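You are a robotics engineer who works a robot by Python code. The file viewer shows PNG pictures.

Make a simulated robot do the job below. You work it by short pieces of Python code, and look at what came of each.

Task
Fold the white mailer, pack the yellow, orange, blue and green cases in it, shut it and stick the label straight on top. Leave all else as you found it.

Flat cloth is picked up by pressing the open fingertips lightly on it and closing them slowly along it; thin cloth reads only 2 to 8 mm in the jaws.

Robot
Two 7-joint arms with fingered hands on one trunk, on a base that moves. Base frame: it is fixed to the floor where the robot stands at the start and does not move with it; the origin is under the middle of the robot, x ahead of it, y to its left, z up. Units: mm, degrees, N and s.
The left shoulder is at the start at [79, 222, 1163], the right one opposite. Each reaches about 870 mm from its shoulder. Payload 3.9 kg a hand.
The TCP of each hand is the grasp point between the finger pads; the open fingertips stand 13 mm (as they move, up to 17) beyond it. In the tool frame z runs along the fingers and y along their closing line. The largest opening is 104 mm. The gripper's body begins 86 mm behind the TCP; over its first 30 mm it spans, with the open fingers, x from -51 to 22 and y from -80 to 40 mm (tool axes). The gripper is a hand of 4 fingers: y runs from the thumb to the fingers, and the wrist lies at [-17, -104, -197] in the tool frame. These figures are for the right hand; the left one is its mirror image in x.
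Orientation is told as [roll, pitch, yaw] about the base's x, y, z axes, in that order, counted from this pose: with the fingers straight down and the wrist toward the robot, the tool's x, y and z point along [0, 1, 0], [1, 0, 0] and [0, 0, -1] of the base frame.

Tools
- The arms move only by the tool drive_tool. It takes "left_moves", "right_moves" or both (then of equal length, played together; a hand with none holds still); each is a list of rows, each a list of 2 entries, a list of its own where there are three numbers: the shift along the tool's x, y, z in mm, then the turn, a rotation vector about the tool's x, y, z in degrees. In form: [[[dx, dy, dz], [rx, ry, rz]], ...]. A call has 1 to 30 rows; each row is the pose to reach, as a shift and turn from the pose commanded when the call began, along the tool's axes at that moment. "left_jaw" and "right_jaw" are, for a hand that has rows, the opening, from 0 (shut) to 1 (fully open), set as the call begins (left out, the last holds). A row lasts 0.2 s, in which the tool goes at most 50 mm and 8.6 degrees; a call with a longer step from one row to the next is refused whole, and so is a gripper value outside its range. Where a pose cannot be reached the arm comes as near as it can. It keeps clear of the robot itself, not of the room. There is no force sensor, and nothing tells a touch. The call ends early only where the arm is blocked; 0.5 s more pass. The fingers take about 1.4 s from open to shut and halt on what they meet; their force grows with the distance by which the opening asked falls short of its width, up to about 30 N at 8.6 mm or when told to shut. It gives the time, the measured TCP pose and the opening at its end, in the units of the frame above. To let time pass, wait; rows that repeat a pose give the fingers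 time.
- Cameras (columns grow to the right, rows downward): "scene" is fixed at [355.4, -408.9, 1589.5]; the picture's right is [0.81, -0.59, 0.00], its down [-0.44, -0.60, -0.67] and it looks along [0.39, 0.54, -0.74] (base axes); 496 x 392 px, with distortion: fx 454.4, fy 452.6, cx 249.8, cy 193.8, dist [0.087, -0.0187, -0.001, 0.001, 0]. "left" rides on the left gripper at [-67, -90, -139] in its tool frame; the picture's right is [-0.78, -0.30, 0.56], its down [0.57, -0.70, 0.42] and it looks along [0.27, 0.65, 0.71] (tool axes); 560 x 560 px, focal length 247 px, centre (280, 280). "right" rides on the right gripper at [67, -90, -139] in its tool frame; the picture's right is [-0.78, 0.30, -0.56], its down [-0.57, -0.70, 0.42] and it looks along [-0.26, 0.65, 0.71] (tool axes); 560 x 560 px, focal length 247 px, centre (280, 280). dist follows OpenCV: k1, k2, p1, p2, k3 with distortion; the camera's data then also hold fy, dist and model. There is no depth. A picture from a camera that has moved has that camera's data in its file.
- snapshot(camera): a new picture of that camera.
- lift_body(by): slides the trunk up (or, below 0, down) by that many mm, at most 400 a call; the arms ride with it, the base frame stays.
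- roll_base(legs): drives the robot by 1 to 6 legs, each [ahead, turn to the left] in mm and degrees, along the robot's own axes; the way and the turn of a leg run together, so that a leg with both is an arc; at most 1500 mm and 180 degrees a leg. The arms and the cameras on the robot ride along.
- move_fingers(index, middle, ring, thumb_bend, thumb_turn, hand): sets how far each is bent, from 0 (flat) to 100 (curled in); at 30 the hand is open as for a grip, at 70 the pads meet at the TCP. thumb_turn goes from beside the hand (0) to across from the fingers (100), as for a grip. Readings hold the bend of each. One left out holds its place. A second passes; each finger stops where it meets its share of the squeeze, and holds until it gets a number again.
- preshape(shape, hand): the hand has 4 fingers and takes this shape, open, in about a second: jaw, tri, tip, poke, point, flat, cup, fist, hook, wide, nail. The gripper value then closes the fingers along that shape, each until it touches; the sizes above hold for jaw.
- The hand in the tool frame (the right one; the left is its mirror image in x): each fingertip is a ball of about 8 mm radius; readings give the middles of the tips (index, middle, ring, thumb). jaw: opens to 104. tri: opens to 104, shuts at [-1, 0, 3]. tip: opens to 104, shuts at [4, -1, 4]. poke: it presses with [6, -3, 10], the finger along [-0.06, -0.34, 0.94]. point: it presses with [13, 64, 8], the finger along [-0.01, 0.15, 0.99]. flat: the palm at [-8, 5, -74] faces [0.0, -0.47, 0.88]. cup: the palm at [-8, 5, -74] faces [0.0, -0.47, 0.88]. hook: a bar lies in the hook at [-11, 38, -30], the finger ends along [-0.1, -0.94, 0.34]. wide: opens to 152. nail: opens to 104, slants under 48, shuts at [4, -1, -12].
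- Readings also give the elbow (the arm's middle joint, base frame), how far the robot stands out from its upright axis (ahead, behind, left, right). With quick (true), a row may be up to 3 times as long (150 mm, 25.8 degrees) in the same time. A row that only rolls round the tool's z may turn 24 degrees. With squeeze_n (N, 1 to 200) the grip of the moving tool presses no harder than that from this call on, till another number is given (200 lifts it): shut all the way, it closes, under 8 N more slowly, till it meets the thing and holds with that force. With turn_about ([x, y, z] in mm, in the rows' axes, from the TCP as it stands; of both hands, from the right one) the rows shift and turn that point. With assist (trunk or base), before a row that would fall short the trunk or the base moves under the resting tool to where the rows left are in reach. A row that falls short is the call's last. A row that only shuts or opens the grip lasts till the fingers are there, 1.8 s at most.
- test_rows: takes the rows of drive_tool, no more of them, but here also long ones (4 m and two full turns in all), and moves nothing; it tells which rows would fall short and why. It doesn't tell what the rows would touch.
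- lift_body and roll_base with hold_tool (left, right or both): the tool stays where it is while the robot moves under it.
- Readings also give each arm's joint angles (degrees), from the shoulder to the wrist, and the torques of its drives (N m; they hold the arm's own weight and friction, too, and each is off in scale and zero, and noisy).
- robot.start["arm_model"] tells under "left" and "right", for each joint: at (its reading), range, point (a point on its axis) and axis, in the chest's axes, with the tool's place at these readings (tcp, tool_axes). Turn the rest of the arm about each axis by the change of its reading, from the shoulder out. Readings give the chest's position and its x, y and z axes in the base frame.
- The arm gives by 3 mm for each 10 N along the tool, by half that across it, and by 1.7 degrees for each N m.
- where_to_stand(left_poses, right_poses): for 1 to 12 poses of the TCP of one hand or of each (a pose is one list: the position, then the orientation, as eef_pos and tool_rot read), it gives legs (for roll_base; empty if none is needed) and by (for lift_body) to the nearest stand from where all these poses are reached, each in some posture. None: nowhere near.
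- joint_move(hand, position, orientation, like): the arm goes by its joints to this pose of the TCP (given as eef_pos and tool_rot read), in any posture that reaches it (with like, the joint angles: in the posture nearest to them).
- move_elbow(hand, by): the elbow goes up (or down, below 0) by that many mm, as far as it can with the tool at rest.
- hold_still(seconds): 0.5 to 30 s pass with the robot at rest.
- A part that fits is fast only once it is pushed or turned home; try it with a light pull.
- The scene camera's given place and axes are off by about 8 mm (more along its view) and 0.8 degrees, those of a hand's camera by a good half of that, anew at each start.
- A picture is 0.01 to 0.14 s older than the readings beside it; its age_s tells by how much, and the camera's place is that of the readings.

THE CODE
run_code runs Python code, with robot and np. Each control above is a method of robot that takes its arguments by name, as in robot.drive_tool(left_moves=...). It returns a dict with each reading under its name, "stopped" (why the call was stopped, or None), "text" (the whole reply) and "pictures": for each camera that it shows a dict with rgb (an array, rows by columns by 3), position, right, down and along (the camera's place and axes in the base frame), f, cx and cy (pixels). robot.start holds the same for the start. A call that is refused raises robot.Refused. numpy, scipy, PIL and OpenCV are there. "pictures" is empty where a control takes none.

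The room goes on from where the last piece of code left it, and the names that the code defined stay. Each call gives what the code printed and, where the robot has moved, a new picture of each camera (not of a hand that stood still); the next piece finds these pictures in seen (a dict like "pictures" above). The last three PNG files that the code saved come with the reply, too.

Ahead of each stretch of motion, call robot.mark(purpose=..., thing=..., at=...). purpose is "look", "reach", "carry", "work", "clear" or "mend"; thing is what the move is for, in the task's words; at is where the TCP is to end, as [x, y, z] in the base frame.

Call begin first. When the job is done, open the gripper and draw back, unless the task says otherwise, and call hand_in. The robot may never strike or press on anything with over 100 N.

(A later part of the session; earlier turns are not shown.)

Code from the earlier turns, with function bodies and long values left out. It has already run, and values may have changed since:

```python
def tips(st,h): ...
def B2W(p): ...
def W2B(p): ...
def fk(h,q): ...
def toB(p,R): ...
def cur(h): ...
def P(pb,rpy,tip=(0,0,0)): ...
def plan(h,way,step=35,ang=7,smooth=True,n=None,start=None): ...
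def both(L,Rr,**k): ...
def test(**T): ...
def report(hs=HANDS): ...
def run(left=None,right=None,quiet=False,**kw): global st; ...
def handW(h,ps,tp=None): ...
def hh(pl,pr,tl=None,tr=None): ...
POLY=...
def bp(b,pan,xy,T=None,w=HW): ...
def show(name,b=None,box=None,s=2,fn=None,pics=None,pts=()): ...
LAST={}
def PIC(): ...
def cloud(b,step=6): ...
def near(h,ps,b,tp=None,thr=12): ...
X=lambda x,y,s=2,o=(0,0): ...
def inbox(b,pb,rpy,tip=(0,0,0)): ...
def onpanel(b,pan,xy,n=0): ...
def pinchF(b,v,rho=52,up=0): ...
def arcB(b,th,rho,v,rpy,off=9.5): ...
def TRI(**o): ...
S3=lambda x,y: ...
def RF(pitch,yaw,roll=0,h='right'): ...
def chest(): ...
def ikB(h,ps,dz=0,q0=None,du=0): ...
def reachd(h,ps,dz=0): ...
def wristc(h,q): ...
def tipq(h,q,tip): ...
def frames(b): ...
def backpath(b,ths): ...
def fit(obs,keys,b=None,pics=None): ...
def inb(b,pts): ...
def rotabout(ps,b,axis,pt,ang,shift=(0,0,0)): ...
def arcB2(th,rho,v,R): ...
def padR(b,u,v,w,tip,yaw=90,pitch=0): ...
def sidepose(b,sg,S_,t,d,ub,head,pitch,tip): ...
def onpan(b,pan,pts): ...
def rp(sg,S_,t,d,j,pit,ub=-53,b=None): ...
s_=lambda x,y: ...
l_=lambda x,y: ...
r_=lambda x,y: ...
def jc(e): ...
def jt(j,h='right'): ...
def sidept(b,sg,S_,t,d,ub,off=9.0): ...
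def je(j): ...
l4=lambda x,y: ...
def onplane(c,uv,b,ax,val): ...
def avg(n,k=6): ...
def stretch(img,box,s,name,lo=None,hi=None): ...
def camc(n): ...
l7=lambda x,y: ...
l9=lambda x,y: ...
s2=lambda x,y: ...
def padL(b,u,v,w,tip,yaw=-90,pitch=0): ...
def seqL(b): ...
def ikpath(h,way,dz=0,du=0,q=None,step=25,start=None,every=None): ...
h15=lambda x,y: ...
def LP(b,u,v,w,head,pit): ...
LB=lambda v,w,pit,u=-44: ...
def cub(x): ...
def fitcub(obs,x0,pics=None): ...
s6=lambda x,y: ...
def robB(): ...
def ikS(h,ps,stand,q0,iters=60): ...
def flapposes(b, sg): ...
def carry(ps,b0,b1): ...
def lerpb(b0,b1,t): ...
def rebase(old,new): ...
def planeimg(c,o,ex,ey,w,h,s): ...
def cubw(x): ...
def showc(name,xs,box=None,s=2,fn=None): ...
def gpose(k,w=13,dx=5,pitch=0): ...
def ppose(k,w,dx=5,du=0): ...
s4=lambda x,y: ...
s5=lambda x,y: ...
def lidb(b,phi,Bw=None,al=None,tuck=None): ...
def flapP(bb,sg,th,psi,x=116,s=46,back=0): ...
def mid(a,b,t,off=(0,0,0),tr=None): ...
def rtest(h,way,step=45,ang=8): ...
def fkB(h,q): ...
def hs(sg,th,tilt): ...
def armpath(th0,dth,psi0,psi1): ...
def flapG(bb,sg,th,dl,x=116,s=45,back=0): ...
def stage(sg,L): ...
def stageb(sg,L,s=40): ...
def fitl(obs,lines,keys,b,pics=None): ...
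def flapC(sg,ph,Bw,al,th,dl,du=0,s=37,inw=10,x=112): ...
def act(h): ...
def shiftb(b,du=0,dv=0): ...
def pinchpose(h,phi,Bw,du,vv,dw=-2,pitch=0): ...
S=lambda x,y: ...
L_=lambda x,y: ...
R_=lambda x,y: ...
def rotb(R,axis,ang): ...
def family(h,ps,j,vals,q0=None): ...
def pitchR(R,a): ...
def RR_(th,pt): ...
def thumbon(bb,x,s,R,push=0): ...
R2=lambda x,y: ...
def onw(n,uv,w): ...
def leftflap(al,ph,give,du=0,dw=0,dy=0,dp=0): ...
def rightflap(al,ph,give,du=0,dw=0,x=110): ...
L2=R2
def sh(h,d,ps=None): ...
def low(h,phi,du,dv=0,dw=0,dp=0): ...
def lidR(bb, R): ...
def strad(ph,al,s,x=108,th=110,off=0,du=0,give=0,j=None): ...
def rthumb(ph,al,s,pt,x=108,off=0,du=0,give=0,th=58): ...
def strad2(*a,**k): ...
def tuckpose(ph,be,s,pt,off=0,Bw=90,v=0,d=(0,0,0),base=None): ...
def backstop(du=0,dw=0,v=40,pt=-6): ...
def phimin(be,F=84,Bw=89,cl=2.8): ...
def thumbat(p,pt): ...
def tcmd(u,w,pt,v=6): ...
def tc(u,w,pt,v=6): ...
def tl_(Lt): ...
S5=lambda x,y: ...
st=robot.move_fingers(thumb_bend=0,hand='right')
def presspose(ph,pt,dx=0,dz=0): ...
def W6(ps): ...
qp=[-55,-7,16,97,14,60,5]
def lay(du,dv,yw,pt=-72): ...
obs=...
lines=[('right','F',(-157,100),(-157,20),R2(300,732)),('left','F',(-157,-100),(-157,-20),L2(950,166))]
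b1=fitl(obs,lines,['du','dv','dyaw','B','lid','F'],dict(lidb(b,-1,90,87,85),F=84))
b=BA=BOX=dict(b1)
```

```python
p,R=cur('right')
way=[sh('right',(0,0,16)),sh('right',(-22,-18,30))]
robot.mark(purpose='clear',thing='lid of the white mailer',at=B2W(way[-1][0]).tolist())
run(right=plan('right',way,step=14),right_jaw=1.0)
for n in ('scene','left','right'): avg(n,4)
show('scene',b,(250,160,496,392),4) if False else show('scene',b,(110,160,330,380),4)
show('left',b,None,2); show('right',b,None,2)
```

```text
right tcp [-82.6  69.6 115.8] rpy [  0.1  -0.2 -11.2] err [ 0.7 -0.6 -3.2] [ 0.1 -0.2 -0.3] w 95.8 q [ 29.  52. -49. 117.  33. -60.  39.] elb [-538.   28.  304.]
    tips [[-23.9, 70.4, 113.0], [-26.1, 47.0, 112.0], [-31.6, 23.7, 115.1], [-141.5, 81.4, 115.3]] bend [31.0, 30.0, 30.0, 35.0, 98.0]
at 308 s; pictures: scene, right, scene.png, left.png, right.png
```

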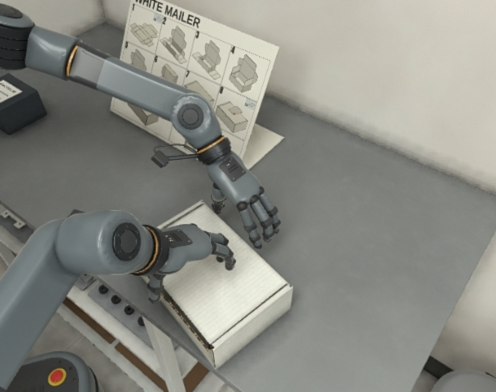

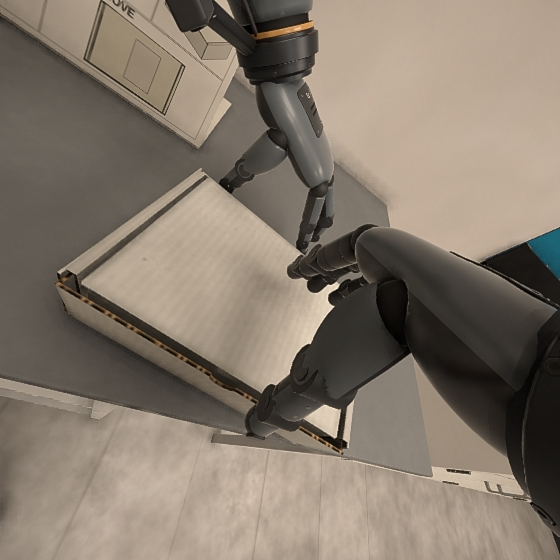

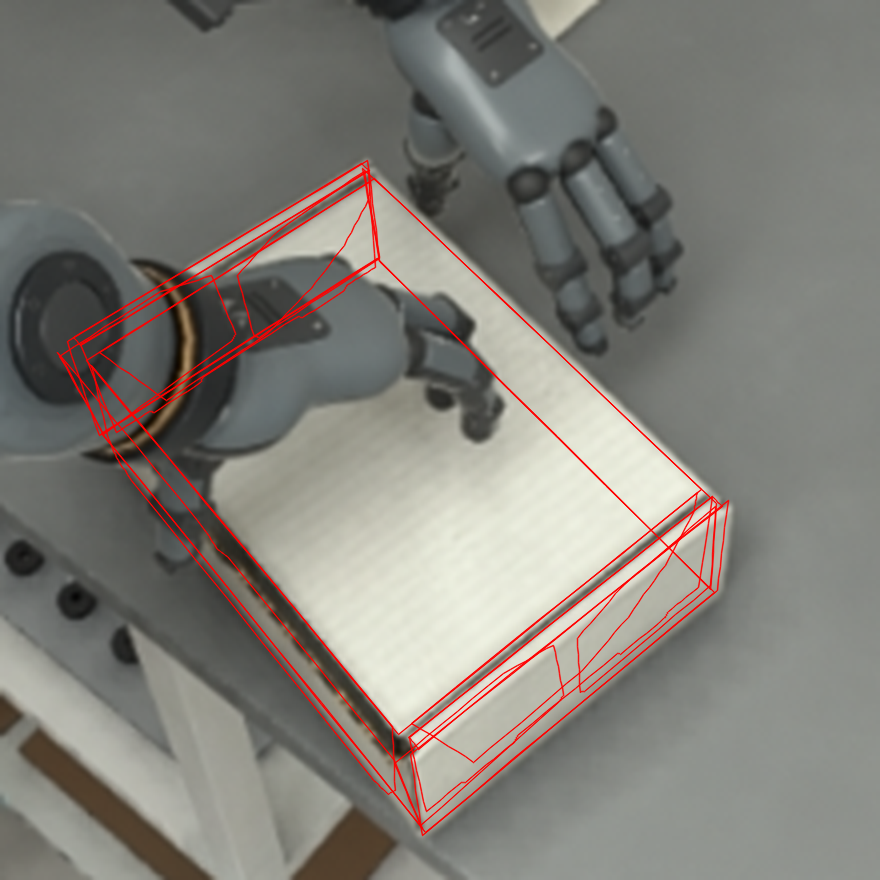

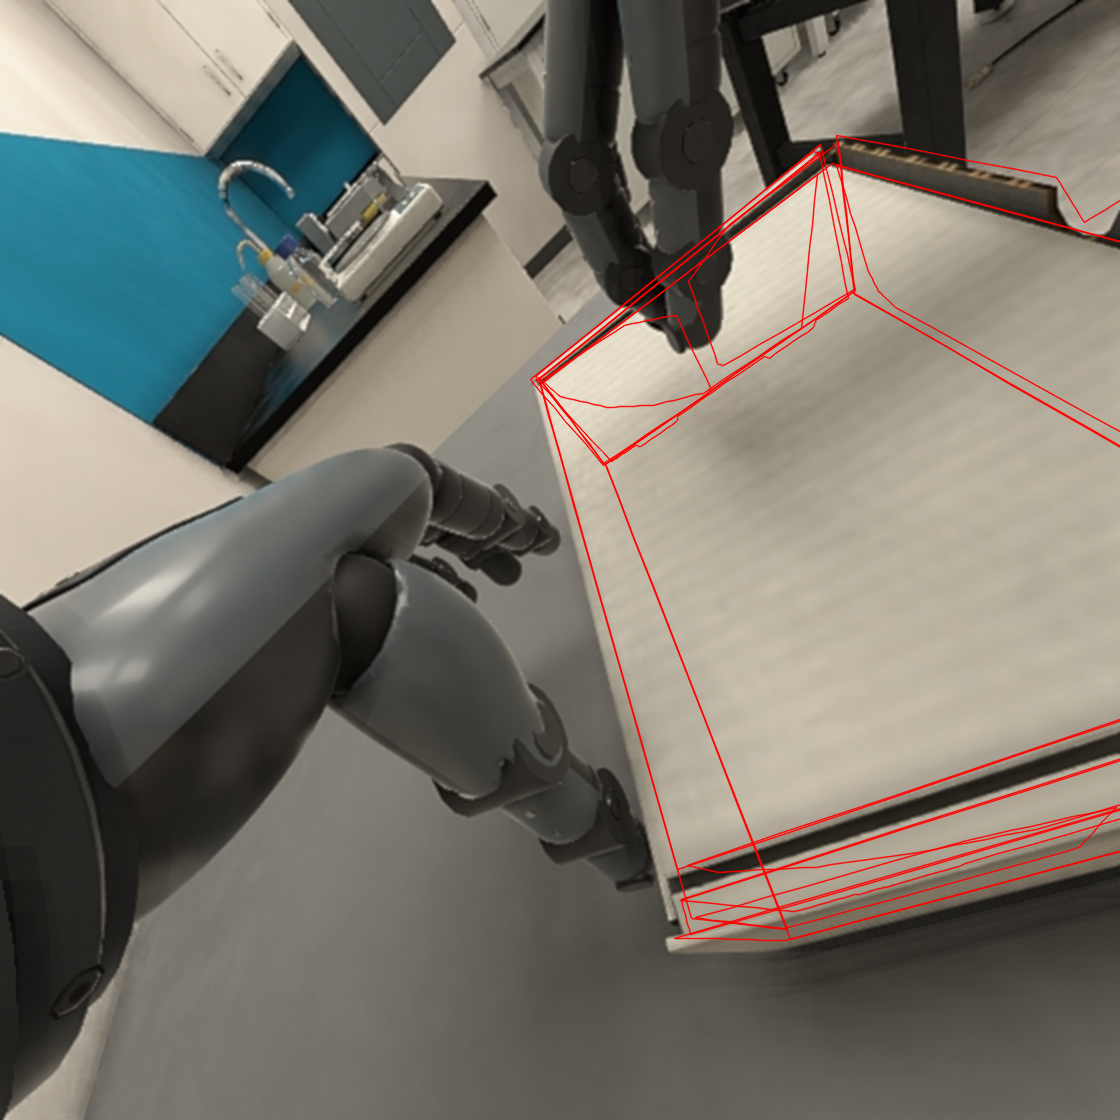

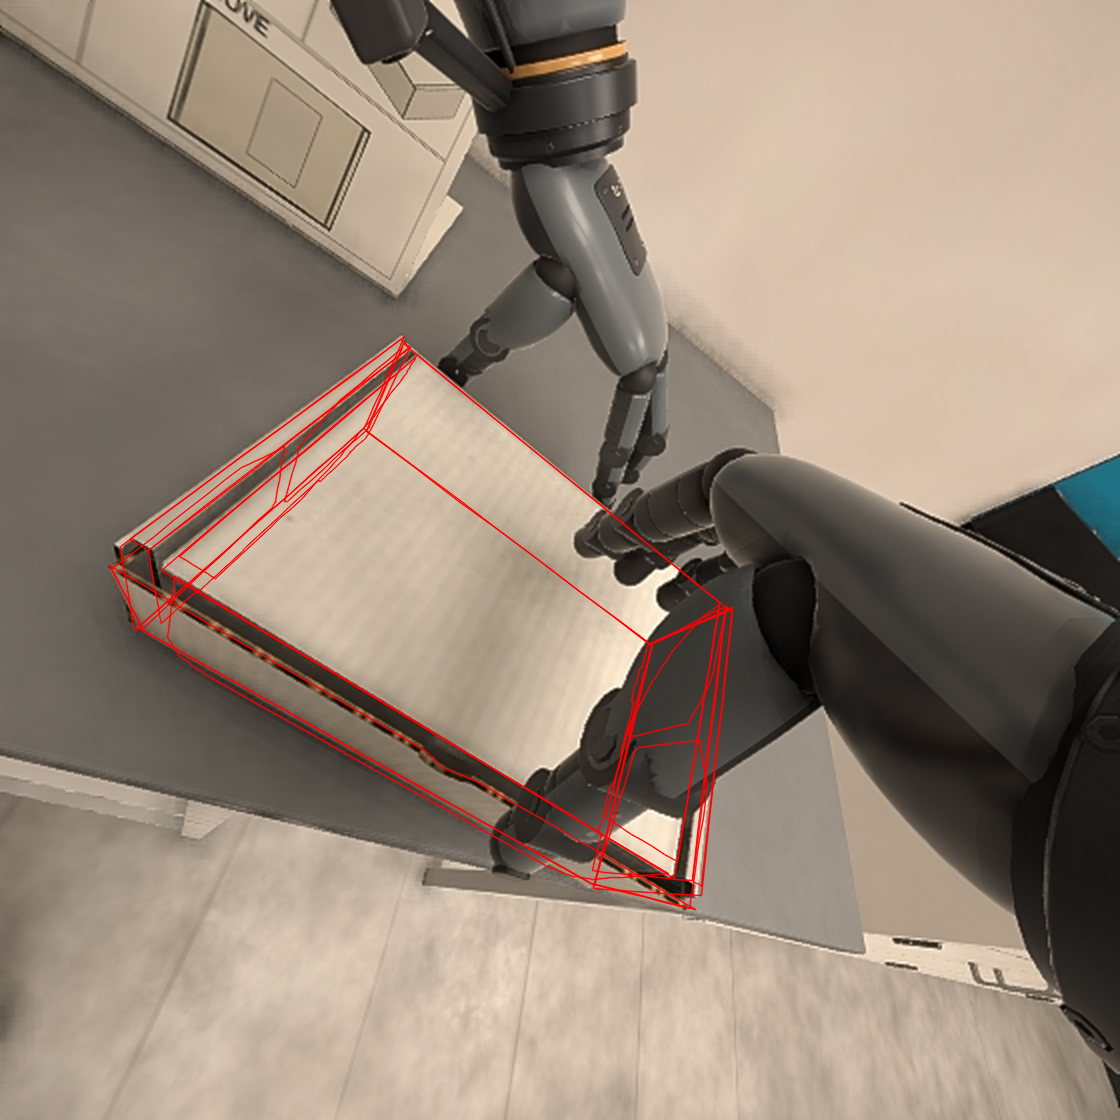

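```python
print('left tips in box',[inb(b,t).round(1) for t in W2B(tips(st,'left'))])
TH=(0,-60,1)
for pt in (-15,-22):
    a=inbox(b,(-104,36,64),[0,pt,0],TH); c=inbox(b,(-92,36,64),[0,pt,0],TH)
    print(pt,a[0],near('right',a,b,jt(1.0)),near('right',c,b,jt(1.0)),ikpath('right',[a,c]),hh(cur('left'),sh('right',(14,0,0),c),jt(1.0),jt(1.0)))
```

```text
left tips in box [array([[100. , -19.7,  63.4]]), array([[123.5, -18.4,  62.3]]), array([[147.4, -15.5,  65.6]]), array([[101.1, 100.3,  53.3]])]
-15 [-70.6 120.9  80.5] {'thumb-F': 5, 'mid-lid': 9, 'idx-lid': 10} {'thumb-F': -7, 'mid-lid': 9, 'thumb-lid': 1, 'idx-lid': 10, 'thumb-tuck': 2} [([15, 44, -52, 115, 1, -46, 49], 0, [-565, 76, 249]), ([17, 43, -52, 113, 2, -46, 49], 0, [-554, 76, 248])] (np.float64(43.6), 'idx', 'ring')
-22 [-73.  121.4  87.4] {'thumb-F': 6} {'thumb-F': -6, 'thumb-lid': 2, 'thumb-tuck': 3} [([8, 43, -49, 115, -9, -39, 52], 0, [-587, 97, 236]), ([10, 41, -49, 113, -8, -39, 51], 0, [-576, 95, 235])] (np.float64(46.4), 'idx', 'ring')
at 308 s; pictures: none, as the robot has not moved
```

```python
pt=-20
a0=inbox(b,(-110,28,95),[0,-10,0],TH); a=inbox(b,(-107,36,65),[0,pt,0],TH); c=inbox(b,(-79,36,65),[0,pt,0],TH)
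robot.mark(purpose='work',thing='front wall of the white mailer',at=B2W(c[0]).tolist())
T=plan('right',[a0,a],step=22)+plan('right',[c],step=8,start=a)
run(right=T)
report(['left'])
for n in ('scene','left','right'): avg(n,4)
show('scene',None,(110,160,330,380),4)
show('left',None,None,2); show('right',None,None,2)
```

```text
right tcp [-50.3 116.6  86.3] rpy [  0.  -19.7 -12.3] err [-2.5  0.6 -0.2] [ 0.1  0.3 -0.2] w 102.6 q [ 15.  42. -52. 112.  -4. -42.  52.] elb [-557.   82.  244.]
    tips [[6.2, 116.7, 102.9], [3.7, 93.3, 102.7], [-3.3, 70.4, 105.4], [-108.3, 127.8, 65.7]] bend [31.0, 30.0, 30.0, 30.0, 98.0]
left tcp [80.5 92.8 60.5] rpy [  0.2  -6.  -96.7] err [ 1.9 -0.  -1.5] [-0.  -0.2 -0.2] w 103.9 q [ 57.  28. -66.  46. -73.  38. 126.] elb [-12. 520. 335.]
    tips [[61.1, 35.8, 63.7], [84.3, 32.2, 62.6], [108.3, 30.0, 65.9], [88.0, 151.7, 52.6]] bend [30.0, 30.0, 30.0, 30.0, 98.0]
at 311 s; pictures: scene, right, left, scene.png, left.png, right.png
```

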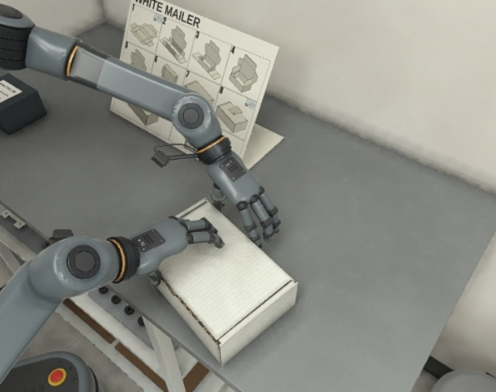

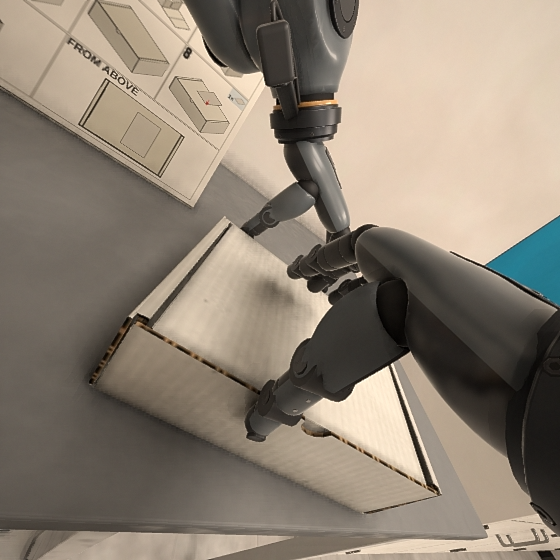

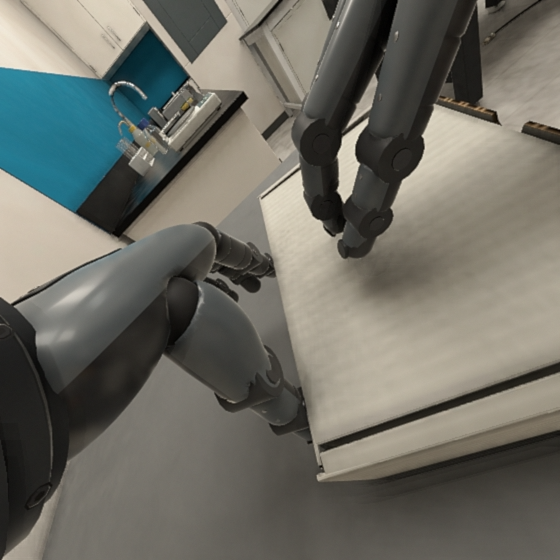

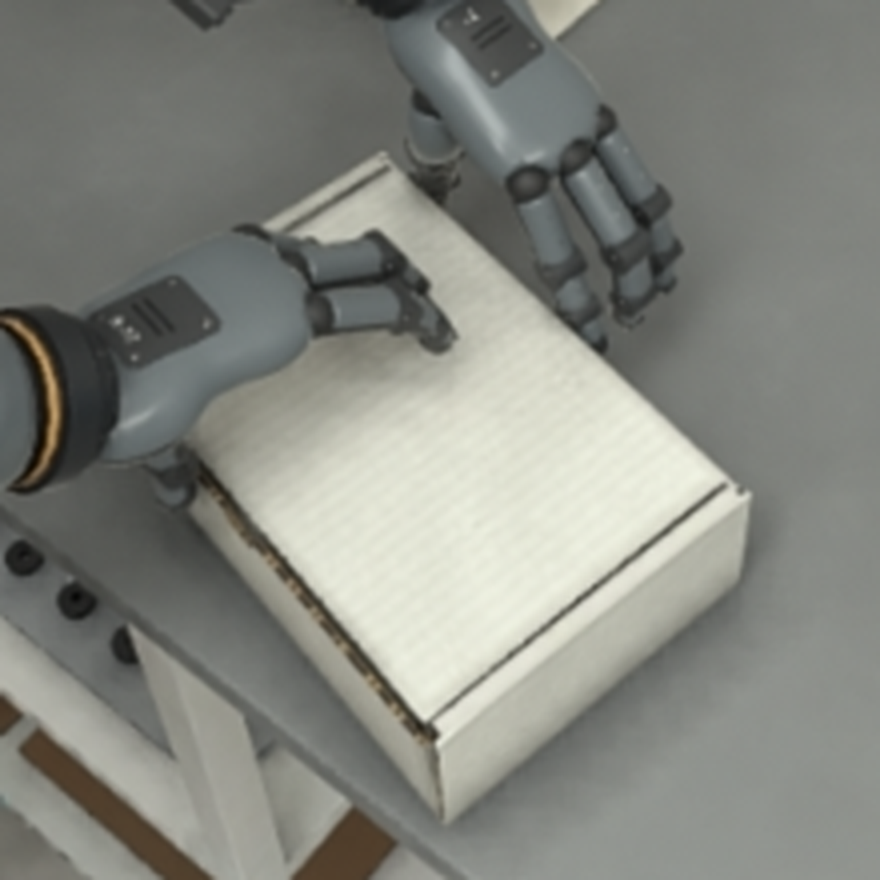

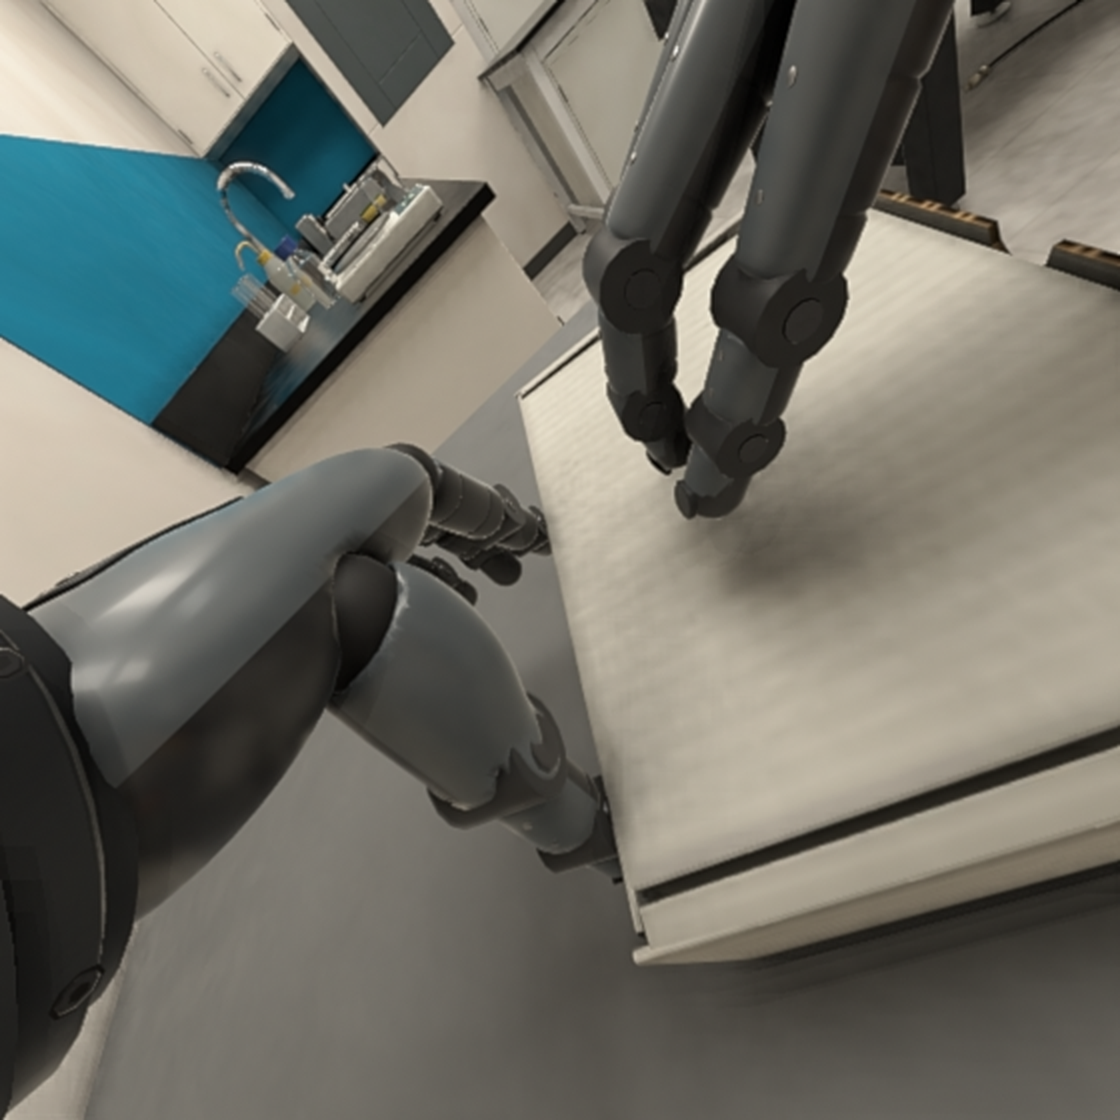

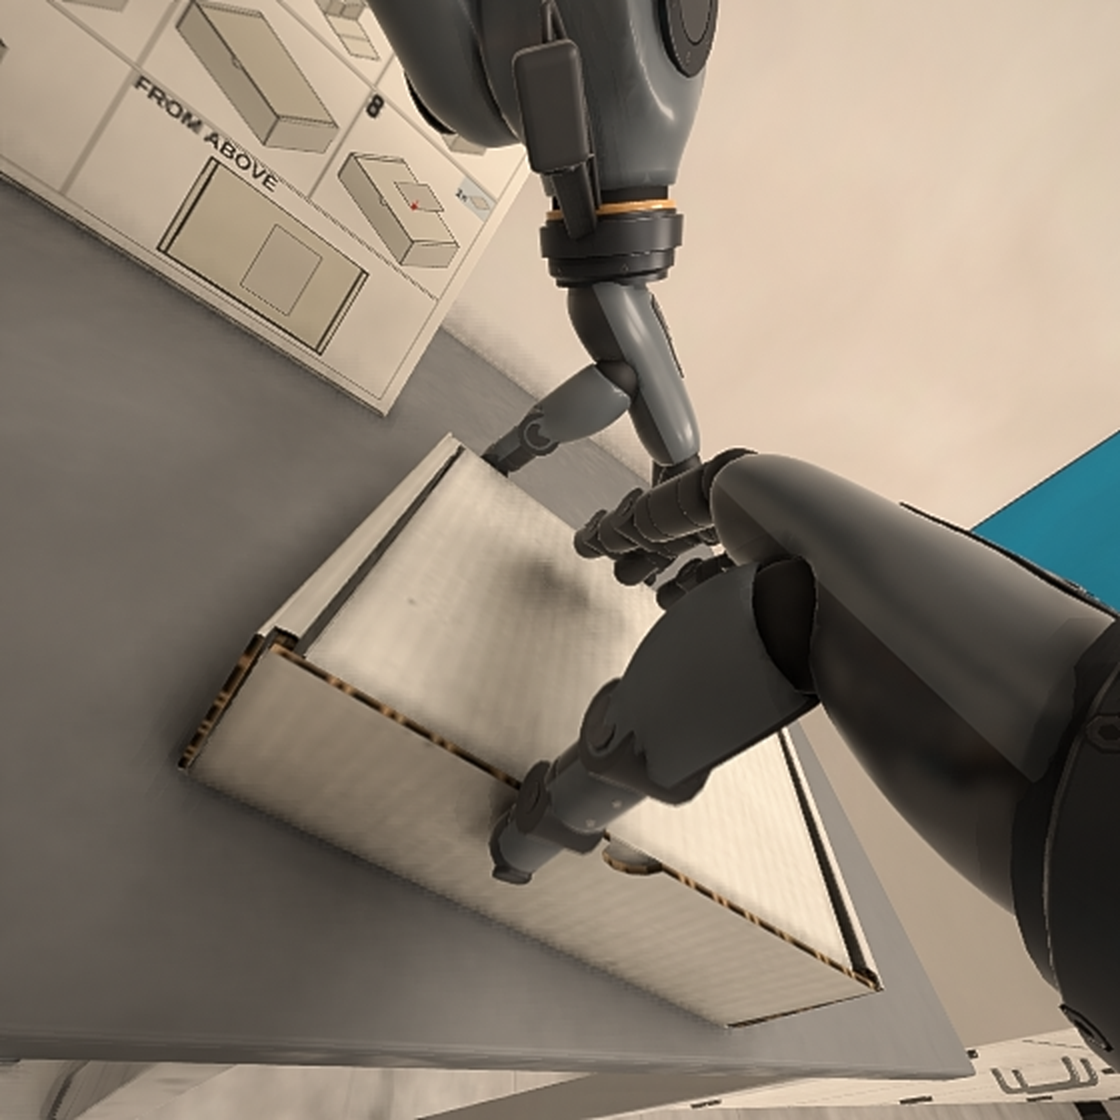

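```python
print({k:np.round(v,1).tolist() for k,v in POLY.items() if k in('base','F','lid','SR','SL','B')})
b2=dict(b); b2['du']+=11.3*np.cos(np.radians(12)); b2['dv']-=11.3*np.sin(np.radians(12)); b2['F']=89
show('scene',b2,(110,160,330,380),4); show('right',b2,None,2); show('left',b2,None,2)
```

```text
{'base': [[-81, -125], [81, -125], [81, 125], [-81, 125]], 'F': [[-81.0, -122.7], [-81.0, 122.7], [-157.0, 122.7], [-157.0, 11.0], [-147.0, 0.0], [-157.0, -11.0], [-157.0, -122.7]], 'B': [[81.0, -122.7], [81.0, 122.7], [156.5, 122.7], [156.5, -122.7]], 'lid': [[156.5, -114.0], [156.5, 114.0], [315.0, 114.0], [315.0, -114.0]], 'SL': [[-82.5, 125.2], [82.5, 125.2], [82.5, 201.0], [-82.5, 201.0]], 'SR': [[-82.5, -125.2], [82.5, -125.2], [82.5, -201.0], [-82.5, -201.0]]}
at 311 s; pictures: scene.png, right.png, left.png
```

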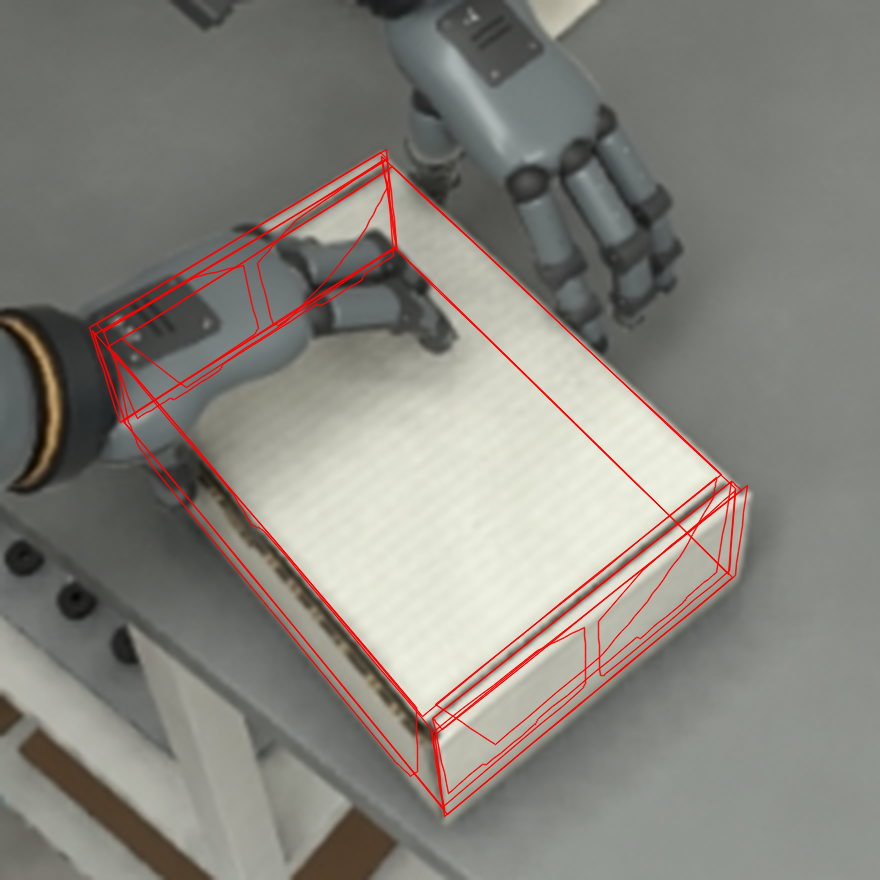

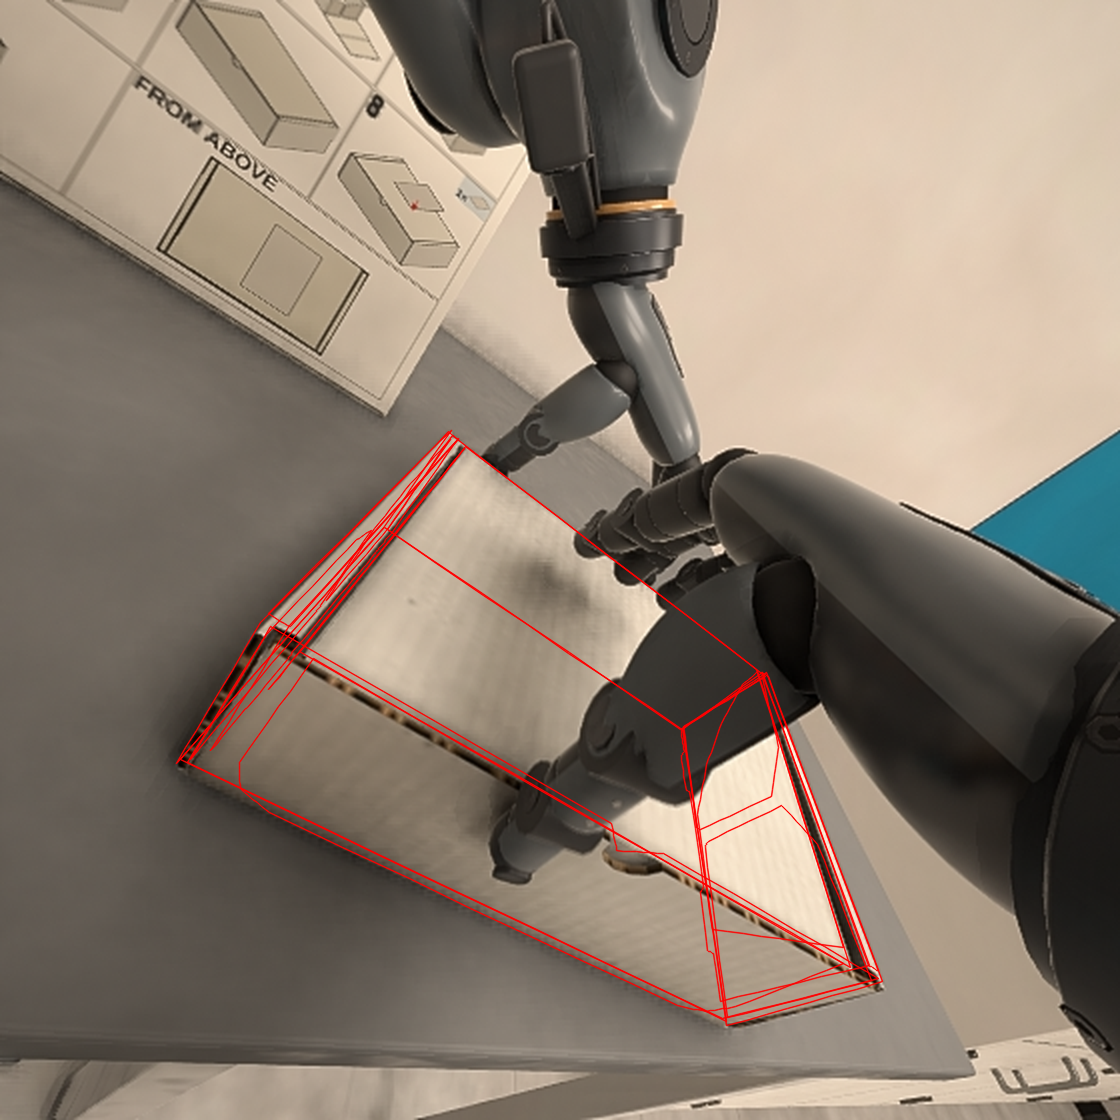

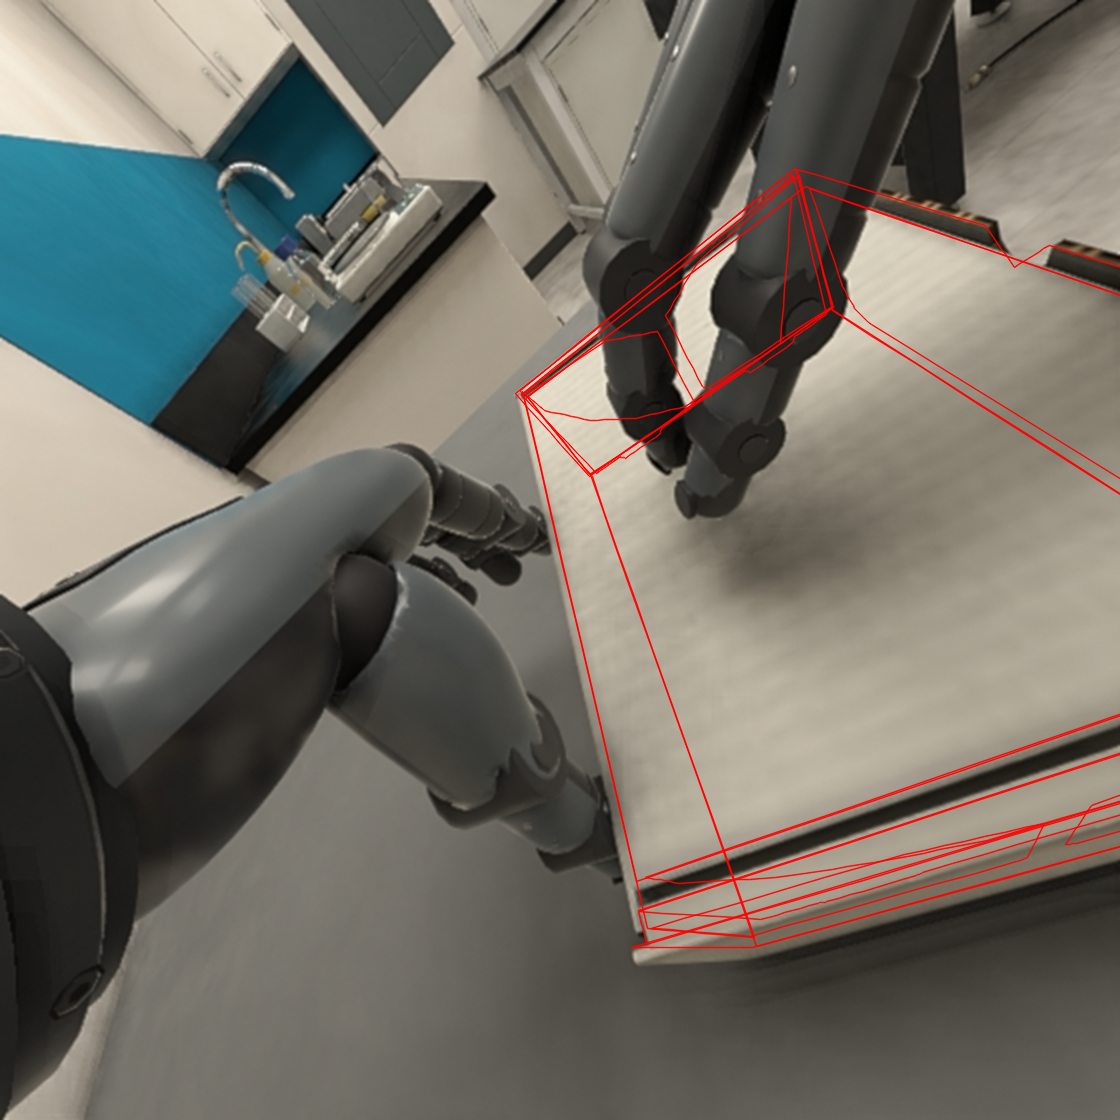

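```python
b=BA=BOX=dict(b2,F=87.5); G0=frames(b)['base']
qL=[-55,-8,16,100,13,58,6]
for du,dv,yw in [(20,270,-12),(25,270,-20),(30,270,-28),(25,310,-15),(30,310,-25),(20,240,-30),(30,350,-15)]:
    bb=dict(b,du=du,dv=dv,dyaw=yw)
    s0=P((-16,799,75),[0,-72,0])
    way=[P((-60,790,130),[0,-72,0]),P((-70,550,150),[0,-72,yw/2]),inbox(bb,(-44,-17,130),[0,-72,0]),inbox(bb,(-44,-17,100),[0,-72,0]),inbox(bb,(-130,-17,100),[0,-72,0])]
    o=ikpath('left',way,q=qL,start=s0)
    print((du,dv,yw),o[3],o[4], 'maxu',round(du+81*np.cos(np.radians(yw))-125*np.sin(np.radians(yw))))
print([j['range'] for j in robot.start['arm_model']['left']['joints']] if isinstance(robot.start['arm_model']['left'],dict) and 'joints' in robot.start['arm_model']['left'] else robot.start['arm_model']['left'])
```

```text
(20, 270, -12) ([-10, 6, -51, 97, 66, 76, -81], 0, [-281, 657, 170]) ([-18, 4, -60, 98, 58, 82, -82], 0, [-327, 675, 178]) maxu 125
(25, 270, -20) ([-11, 13, -51, 103, 68, 69, -78], 0, [-266, 691, 174]) ([-20, 14, -59, 106, 59, 75, -78], 0, [-309, 719, 184]) maxu 144
(30, 270, -28) ([-11, 21, -52, 107, 71, 64, -73], 0, [-241, 722, 183]) ([-20, 24, -59, 112, 62, 70, -73], 0, [-280, 759, 197]) maxu 160
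(25, 310, -15) ([-15, 14, -50, 105, 66, 72, -78], 0, [-284, 706, 178]) ([-24, 13, -59, 107, 57, 78, -78], 0, [-328, 727, 191]) maxu 136
(30, 310, -25) ([-15, 24, -51, 111, 70, 67, -73], 0, [-251, 746, 191]) ([-24, 26, -59, 114, 60, 73, -73], 0, [-289, 778, 207]) maxu 156
(20, 240, -30) ([-8, 19, -53, 104, 71, 63, -74], 0, [-238, 703, 177]) ([-17, 21, -60, 110, 63, 69, -74], 0, [-276, 743, 189]) maxu 153
(30, 350, -15) ([-19, 19, -49, 110, 66, 72, -76], 0, [-285, 741, 189]) ([-28, 19, -58, 112, 57, 79, -76], 0, [-327, 761, 204]) maxu 141
{'at': [25.38, 6.63, -15.98, 127.99, -0.22, -115.02, 23.7], 'range': [[-66.0, 170.0], [-23.0, 147.0], [-147.0, 147.0], [2.0, 144.0], [-164.0, 164.0], [-115.0, 115.0], [-172.0, 172.0]], 'point': [[69.8, 153.6, 0.1], [78.6, 222.5, 2.0], [115.2, 230.1, -76.3], [225.7, 236.1, -248.4], [295.7, 191.2, -171.7], [410.0, 163.2, 37.2], [443.1, 163.2, -6.7]], 'axis': [[0.0, -0.9554, -0.2955], [0.9034, -0.1266, 0.4096], [-0.4215, -0.0874, 0.9026], [-0.3242, -0.9151, -0.24], [-0.408, 0.3641, -0.8372], [-0.3209, -0.9157, -0.2419], [-0.6019, 0.0, 0.7986]], 'slides': [False, False, False, False, False, False, False], 'tcp': [514.5, 146.4, -159.3], 'tool_axes': [[-0.0001, 1.0, -0.0001], [1.0, 0.0001, 0.0001], [0.0001, -0.0001, -1.0]]}
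at 311 s; pictures: none, as the robot has not moved
```

```python
RP=[0,0,-5.8]
r1=inbox(b,(-104,30,72),[0,-20,0],TH); r2=inbox(b,(-100,0,108),[0,-14,0],TH)
r3=inbox(b,(-10,-150,118),RP); r4=inbox(b,(0,-168,95),RP); r5=inbox(b,(0,-160,48),RP); r6=inbox(b,(0,-141,48),RP)
WR=[r1,r2,r3,r4,r5]
for ps in plan('right',WR,step=20): print(ps[0].round(),near('right',ps,b,jt(1.0),thr=14),end='; ')
print(); print(near('right',r6,b,jt(1.0),thr=14),ikpath('right',WR+[r6]))
l1=(cur('left')[0]+[10,0,25],cur('left')[1]); l2=P((85,115,125),[0,-8,-92]); l3=P((10,400,185),[0,-20,-45]); l4=P((-85,740,165),[0,-35,-4]); l5=P((-90,790,150),[0,-38,0])
WL=[l1,l2,l3,l4,l5]
print(ikpath('left',WL))
T=both(WL,WR,step=42,ang=7.5); print(len(T['left']))
print([hh(a,c,jt(1.0),jt(1.0))[0] for a,c in zip(T['left'],T['right'])])
print([ (round(float(handW('left',ps,jt(1.0))[0][:,0].max())),near('left',ps,b,jt(1.0),thr=8)) for ps in T['left']])
test(**T)
```

```text
[-57. 115.  90.] {'thumb-F': 6, 'thumb-lid': 10, 'thumb-tuck': 10}; [-63. 106. 104.] {'thumb-F': 12}; [-63.  93. 119.] {}; [-63.  75. 123.] {}; [-63.  55. 123.] {}; [-63.  35. 123.] {}; [-63.  16. 123.] {}; [-63.  -4. 122.] {}; [-63. -24. 121.] {}; [-63. -43. 120.] {}; [-63. -63. 119.] {}; [-61. -81. 112.] {}; [-57. -91.  96.] {}; [-56. -90.  77.] {}; [-56. -86.  57.] {}; [-56. -83.  48.] {}; 
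{'idx-B': 14, 'thumb-lid': 11, 'idx-lid': 10, 'idx-eBR': 2, 'thumb-eFR': 2, 'thumb-SR': -1, 'idx-SR': -1, 'thumb-rR': -1, 'idx-rR': -1, 'thumb-iR': 5, 'idx-iR': 4, 'thumb-dR': 11, 'idx-dR': 10} [([14, 44, -51, 115, -4, -41, 52], 0, [-571, 79, 248]), ([22, 51, -50, 118, 13, -48, 48], 0, [-556, 42, 286]), ([39, 57, -51, 96, 49, -50, 30], 0, [-513, 3, 347]), ([40, 54, -52, 89, 50, -47, 26], 0, [-500, 6, 341]), ([38, 50, -54, 84, 46, -42, 27], 0, [-493, 18, 320]), ([37, 49, -55, 87, 43, -44, 30], 0, [-493, 21, 315])]
[([60, 30, -68, 48, -71, 39, 128], 0, [1, 526, 352]), ([63, 42, -75, 64, -71, 32, 142], 0, [26, 568, 386]), ([90, 98, -144, 141, -38, -47, 129], 23, [-29, 797, 539]), ([-11, 112, -108, 138, -73, -104, 168], 931, [-104, 862, 544]), ([-63, 104, -55, 129, -68, -108, 169], 12, [-129, 886, 521])]
20
[np.float64(63.7), np.float64(70.9), np.float64(64.9), np.float64(66.9), np.float64(96.2), np.float64(139.6), np.float64(189.5), np.float64(233.8), np.float64(266.9), np.float64(307.2), np.float64(350.7), np.float64(397.4), np.float64(446.9), np.float64(498.6), np.float64(546.3), np.float64(584.0), np.float64(613.5), np.float64(640.0), np.float64(666.3), np.float64(678.4)]
[(126, {}), (122, {}), (119, {}), (116, {}), (111, {}), (105, {}), (98, {}), (90, {}), (81, {}), (71, {}), (60, {}), (47, {}), (33, {}), (19, {}), (5, {}), (-8, {}), (-21, {}), (-31, {}), (-38, {}), (-40, {})]
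left hand would fall short: row 10, 11, 12, 13, 14, 15, 16, 17, 18, 19, 20 (row 10: joint 4 at its end (1 is at the shoulder); short by 3.0 mm and 0.0 degrees; another posture of the arm reaches the last pose; with assist the robot looks for a place from which the rows are in reach)
left fingertips at the last pose, as now bent (base frame): [[349.0, 653.0, 1035.0], [344.0, 676.0, 1035.0], [336.0, 698.0, 1037.0], [259.0, 639.0, 967.0]]
right fingertips at the last pose, as now bent (base frame): [[631.0, -168.0, 896.0], [632.0, -191.0, 895.0], [630.0, -215.0, 897.0], [513.0, -176.0, 897.0]]
at 313 s; pictures: scene, left
```

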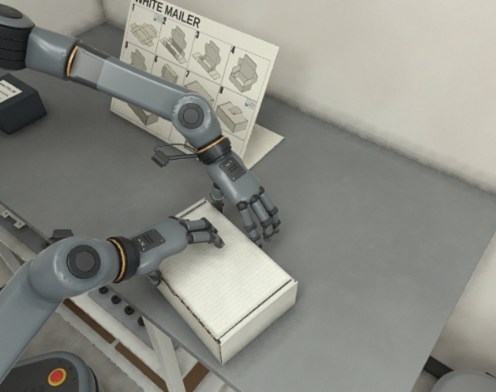

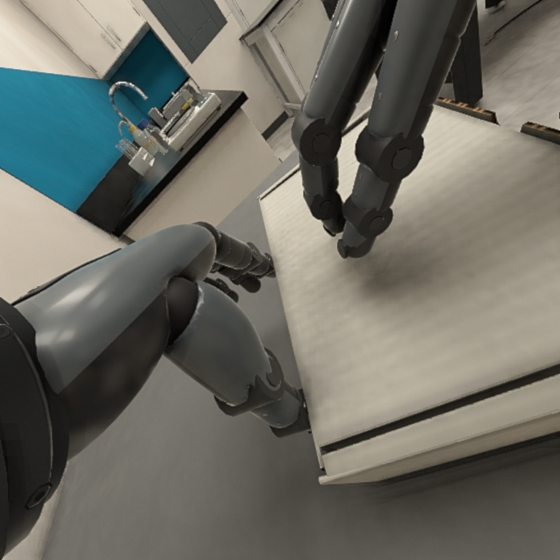

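```python
cands={
'a':[l1,P((85,120,130),[0,-15,-85]),P((70,330,170),[0,-55,-50]),P((10,560,160),[0,-62,-20]),P((-60,760,135),[0,-52,-2]),P((-72,790,125),[0,-50,0])],
'b':[l1,P((85,120,130),[0,-15,-85]),P((80,330,160),[0,-45,-45]),P((50,560,160),[0,-50,-10]),P((-30,730,155),[0,-50,5]),P((-72,790,125),[0,-52,0])],
'c':[l1,P((85,120,130),[0,-20,-85]),P((60,330,160),[0,-65,-55]),P((0,560,150),[0,-70,-20]),P((-60,760,135),[0,-60,-2]),P((-72,790,125),[0,-55,0])],
}
for k,WL in cands.items():
    print(k,ikpath('left',WL+[P((-70,799,85),[0,-72,0]),P((-16,799,75),[0,-72,0])]))
    test(left=plan('left',WL+[P((-70,799,85),[0,-72,0]),P((-16,799,75),[0,-72,0])],step=42,ang=7.5))
```

```text
a [([60, 30, -68, 48, -71, 39, 128], 0, [1, 526, 352]), ([66, 48, -84, 73, -68, 16, 149], 0, [34, 591, 406]), ([3, 69, -50, 114, -81, -44, 136], 0, [-79, 823, 335]), ([-33, 78, -46, 122, -88, -87, 140], 0, [-161, 899, 395]), ([-49, 92, -59, 120, -75, -110, 163], 0, [-157, 906, 470]), ([-50, 92, -61, 117, -72, -111, 168], 0, [-160, 907, 472]), ([-56, 57, -35, 89, -97, -107, 168], 0, [-291, 915, 374]), ([-51, 58, -32, 86, -95, -101, 169], 0, [-275, 912, 363])]
every row is in reach
left fingertips at the last pose, as now bent (base frame): [[392.0, 675.0, 981.0], [387.0, 697.0, 982.0], [377.0, 720.0, 983.0], [353.0, 675.0, 873.0]]
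b [([60, 30, -68, 48, -71, 39, 128], 0, [1, 526, 352]), ([66, 48, -84, 73, -68, 16, 149], 0, [34, 591, 406]), ([16, 74, -65, 119, -58, -51, 124], 0, [-44, 805, 367]), ([-36, 76, -36, 130, -69, -81, 129], 0, [-168, 902, 393]), ([-49, 94, -52, 130, -65, -110, 156], 0, [-145, 900, 479]), ([-51, 89, -59, 115, -74, -111, 167], 0, [-169, 911, 466]), ([-55, 58, -36, 89, -97, -108, 168], 0, [-288, 916, 374]), ([-51, 58, -32, 86, -95, -101, 169], 0, [-275, 912, 363])]
every row is in reach
left fingertips at the last pose, as now bent (base frame): [[392.0, 675.0, 978.0], [387.0, 697.0, 982.0], [377.0, 720.0, 983.0], [354.0, 675.0, 872.0]]
c [([60, 30, -68, 48, -71, 39, 128], 0, [1, 526, 352]), ([59, 49, -78, 75, -65, 13, 140], 0, [29, 608, 383]), ([-27, -1, -7, 107, -45, 28, 43], 0, [-353, 686, 187]), ([-62, 2, -14, 126, 14, 42, -15], 0, [-483, 753, 297]), ([-55, 84, -46, 135, 92, 112, -40], 0, [-188, 917, 456]), ([-57, 87, -47, 134, 98, 112, -35], 0, [-180, 915, 468]), ([-58, 58, -37, 111, 75, 106, -33], 0, [-297, 918, 384]), ([-55, 56, -30, 108, 79, 99, -32], 0, [-291, 914, 371])]
every row is in reach
left fingertips at the last pose, as now bent (base frame): [[392.0, 674.0, 984.0], [387.0, 697.0, 982.0], [377.0, 720.0, 983.0], [354.0, 675.0, 873.0]]
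at 316 s; pictures: scene
```

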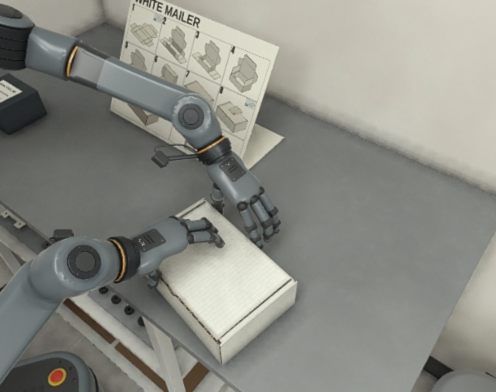

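```python
look=P((-72,790,125),[0,-52,0])
for q0 in ([-55,-8,16,100,13,58,6],[-55,10,0,120,30,60,0],[-50,25,-20,120,50,75,-15]):
    q,e,a,pts=ikB('left',look,q0=q0); print(q.round(),round(e,1),round(a,1),pts[3].round())
report(['left'])
```

```text
[-63. -20.  29. 110. -22.  48.  41.] 33.5 8.4 [-508.  669.  295.]
[-63. -20.  29. 110. -22.  48.  41.] 33.5 8.4 [-508.  669.  295.]
[-55.  91. -50. 136. 102. 112. -34.] 0.0 0.0 [-164.  908.  476.]
left tcp [80.5 92.8 60.5] rpy [  0.2  -6.  -96.7] err [ 1.9 -0.  -1.5] [-0.  -0.2 -0.2] w 103.9 q [ 57.  28. -66.  46. -73.  38. 126.] elb [-12. 520. 335.]
    tips [[61.1, 35.8, 63.7], [84.3, 32.2, 62.6], [108.3, 30.0, 65.9], [88.0, 151.7, 52.6]] bend [30.0, 30.0, 30.0, 30.0, 98.0]
at 316 s; pictures: none, as the robot has not moved
```

```python
def camB(h,ps):
    s=-1 if h=='left' else 1
    o=ps[0]+ps[1]@np.array([67*s,-90,-139]); al=ps[1]@np.array([-.27*s,.65,.71]); return o,al/np.linalg.norm(al)
def fkB(h,q):
    c,A=chest(); p,R,pts,_=fk(h,q); return toB(A@p+c,A@R),W2B(pts@A.T+c)
G=P((-16,799,75),[0,-72,0])
for via in [P((-10,620,150),[0,-58,12]),P((10,640,160),[0,-55,15]),P((-10,660,130),[0,-62,12]),P((20,600,170),[0,-52,20])]:
    q,e,a,pts=ikB('left',via,q0=[-40,-5,0,115,0,50,0]); o,al=camB('left',via); d=np.array([0,799,75])-o
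    print(via[0],q.round(),round(e,1),round(a,1),'elb',pts[3].round(),'cam',o.round(),'ang',np.degrees(np.arccos(al@d/np.linalg.norm(d))).round(),'elev',np.degrees(np.arcsin(-d[2]/np.linalg.norm(d))).round())
    print('   ',ikpath('left',[P((-50,745,92),[0,-71,3]),G],q=q,start=via))
    s=P((85,120,135),[0,-10,-90]); qs=ikB('left',s)[0]
    print('   ',qs.round(),[ (fkB('left',qs+(q-qs)*t)[0][0].round().tolist(),round(float(handW('left',fkB('left',qs+(q-qs)*t)[0],jt(.6))[0][:,0].max()))) for t in np.linspace(0,1,9)])
```

```text
[-10. 620. 150.] [-63.  13. -23. 141.  70.  60. -72.] 5.1 1.7 elb [-462.  801.  312.] cam [-158.  520.  147.] ang 40.0 elev 13.0
    [([-56, 55, -35, 119, 76, 101, -44], 5, [-304, 912, 369]), ([-55, 57, -30, 108, 79, 99, -32], 0, [-290, 914, 371])]
    [ 61.  44. -71.  68. -77.  31. 146.] [([85.0, 120.0, 135.0], 120), ([-56.0, 133.0, 107.0], 57), ([-150.0, 149.0, 137.0], 16), ([-181.0, 169.0, 194.0], -26), ([-151.0, 202.0, 243.0], -73), ([-83.0, 263.0, 259.0], -43), ([-17.0, 360.0, 235.0], 17), ([14.0, 485.0, 188.0], 34), ([-9.0, 619.0, 145.0], 15)]
[ 10. 640. 160.] [-63.   1. -17. 141.  69.  50. -73.] 13.1 4.3 elb [-487.  748.  299.] cam [-133.  532.  166.] ang 40.0 elev 17.0
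    [([-56, 55, -35, 119, 76, 101, -44], 20, [-303, 913, 369]), ([-55, 57, -30, 108, 79, 99, -32], 0, [-290, 914, 371])]
    [ 61.  44. -71.  68. -77.  31. 146.] [([85.0, 120.0, 135.0], 120), ([-63.0, 120.0, 116.0], 50), ([-156.0, 127.0, 157.0], 4), ([-176.0, 142.0, 219.0], -37), ([-132.0, 177.0, 266.0], -74), ([-54.0, 245.0, 274.0], -13), ([16.0, 354.0, 240.0], 48), ([42.0, 492.0, 188.0], 61), ([14.0, 637.0, 148.0], 39)]
[-10. 660. 130.] [-63. -20.  -9. 126.  29.  43. -37.] 19.4 4.0 elb [-508.  649.  293.] cam [-157.  560.  116.] ang 36.0 elev 8.0
    [([-63, -20, 10, 108, 5, 58, 3], 31, [-507, 659, 293]), ([-57, -6, 14, 100, 15, 59, 4], 0, [-475, 725, 273])]
    [ 61.  44. -71.  68. -77.  31. 146.] [([85.0, 120.0, 135.0], 120), ([-67.0, 107.0, 110.0], 40), ([-166.0, 104.0, 144.0], -13), ([-193.0, 110.0, 204.0], -54), ([-150.0, 136.0, 249.0], -87), ([-68.0, 201.0, 254.0], -24), ([10.0, 315.0, 216.0], 47), ([42.0, 475.0, 159.0], 64), ([6.0, 658.0, 119.0], 27)]
[ 20. 600. 170.] [-63. -20. -23. 141.  58.  41. -79.] 12.0 4.5 elb [-510.  642.  295.] cam [-112.  481.  185.] ang 41.0 elev 18.0
    [([-56, 55, -35, 119, 76, 101, -44], 22, [-304, 912, 369]), ([-55, 57, -30, 108, 79, 99, -32], 0, [-290, 914, 371])]
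    [ 61.  44. -71.  68. -77.  31. 146.] [([85.0, 120.0, 135.0], 120), ([-88.0, 109.0, 112.0], 29), ([-202.0, 107.0, 161.0], -35), ([-233.0, 112.0, 240.0], -88), ([-184.0, 135.0, 303.0], -126), ([-90.0, 194.0, 317.0], -49), ([-2.0, 298.0, 278.0], 30), ([40.0, 439.0, 213.0], 59), ([18.0, 597.0, 159.0], 44)]
at 316 s; pictures: none, as the robot has not moved
```

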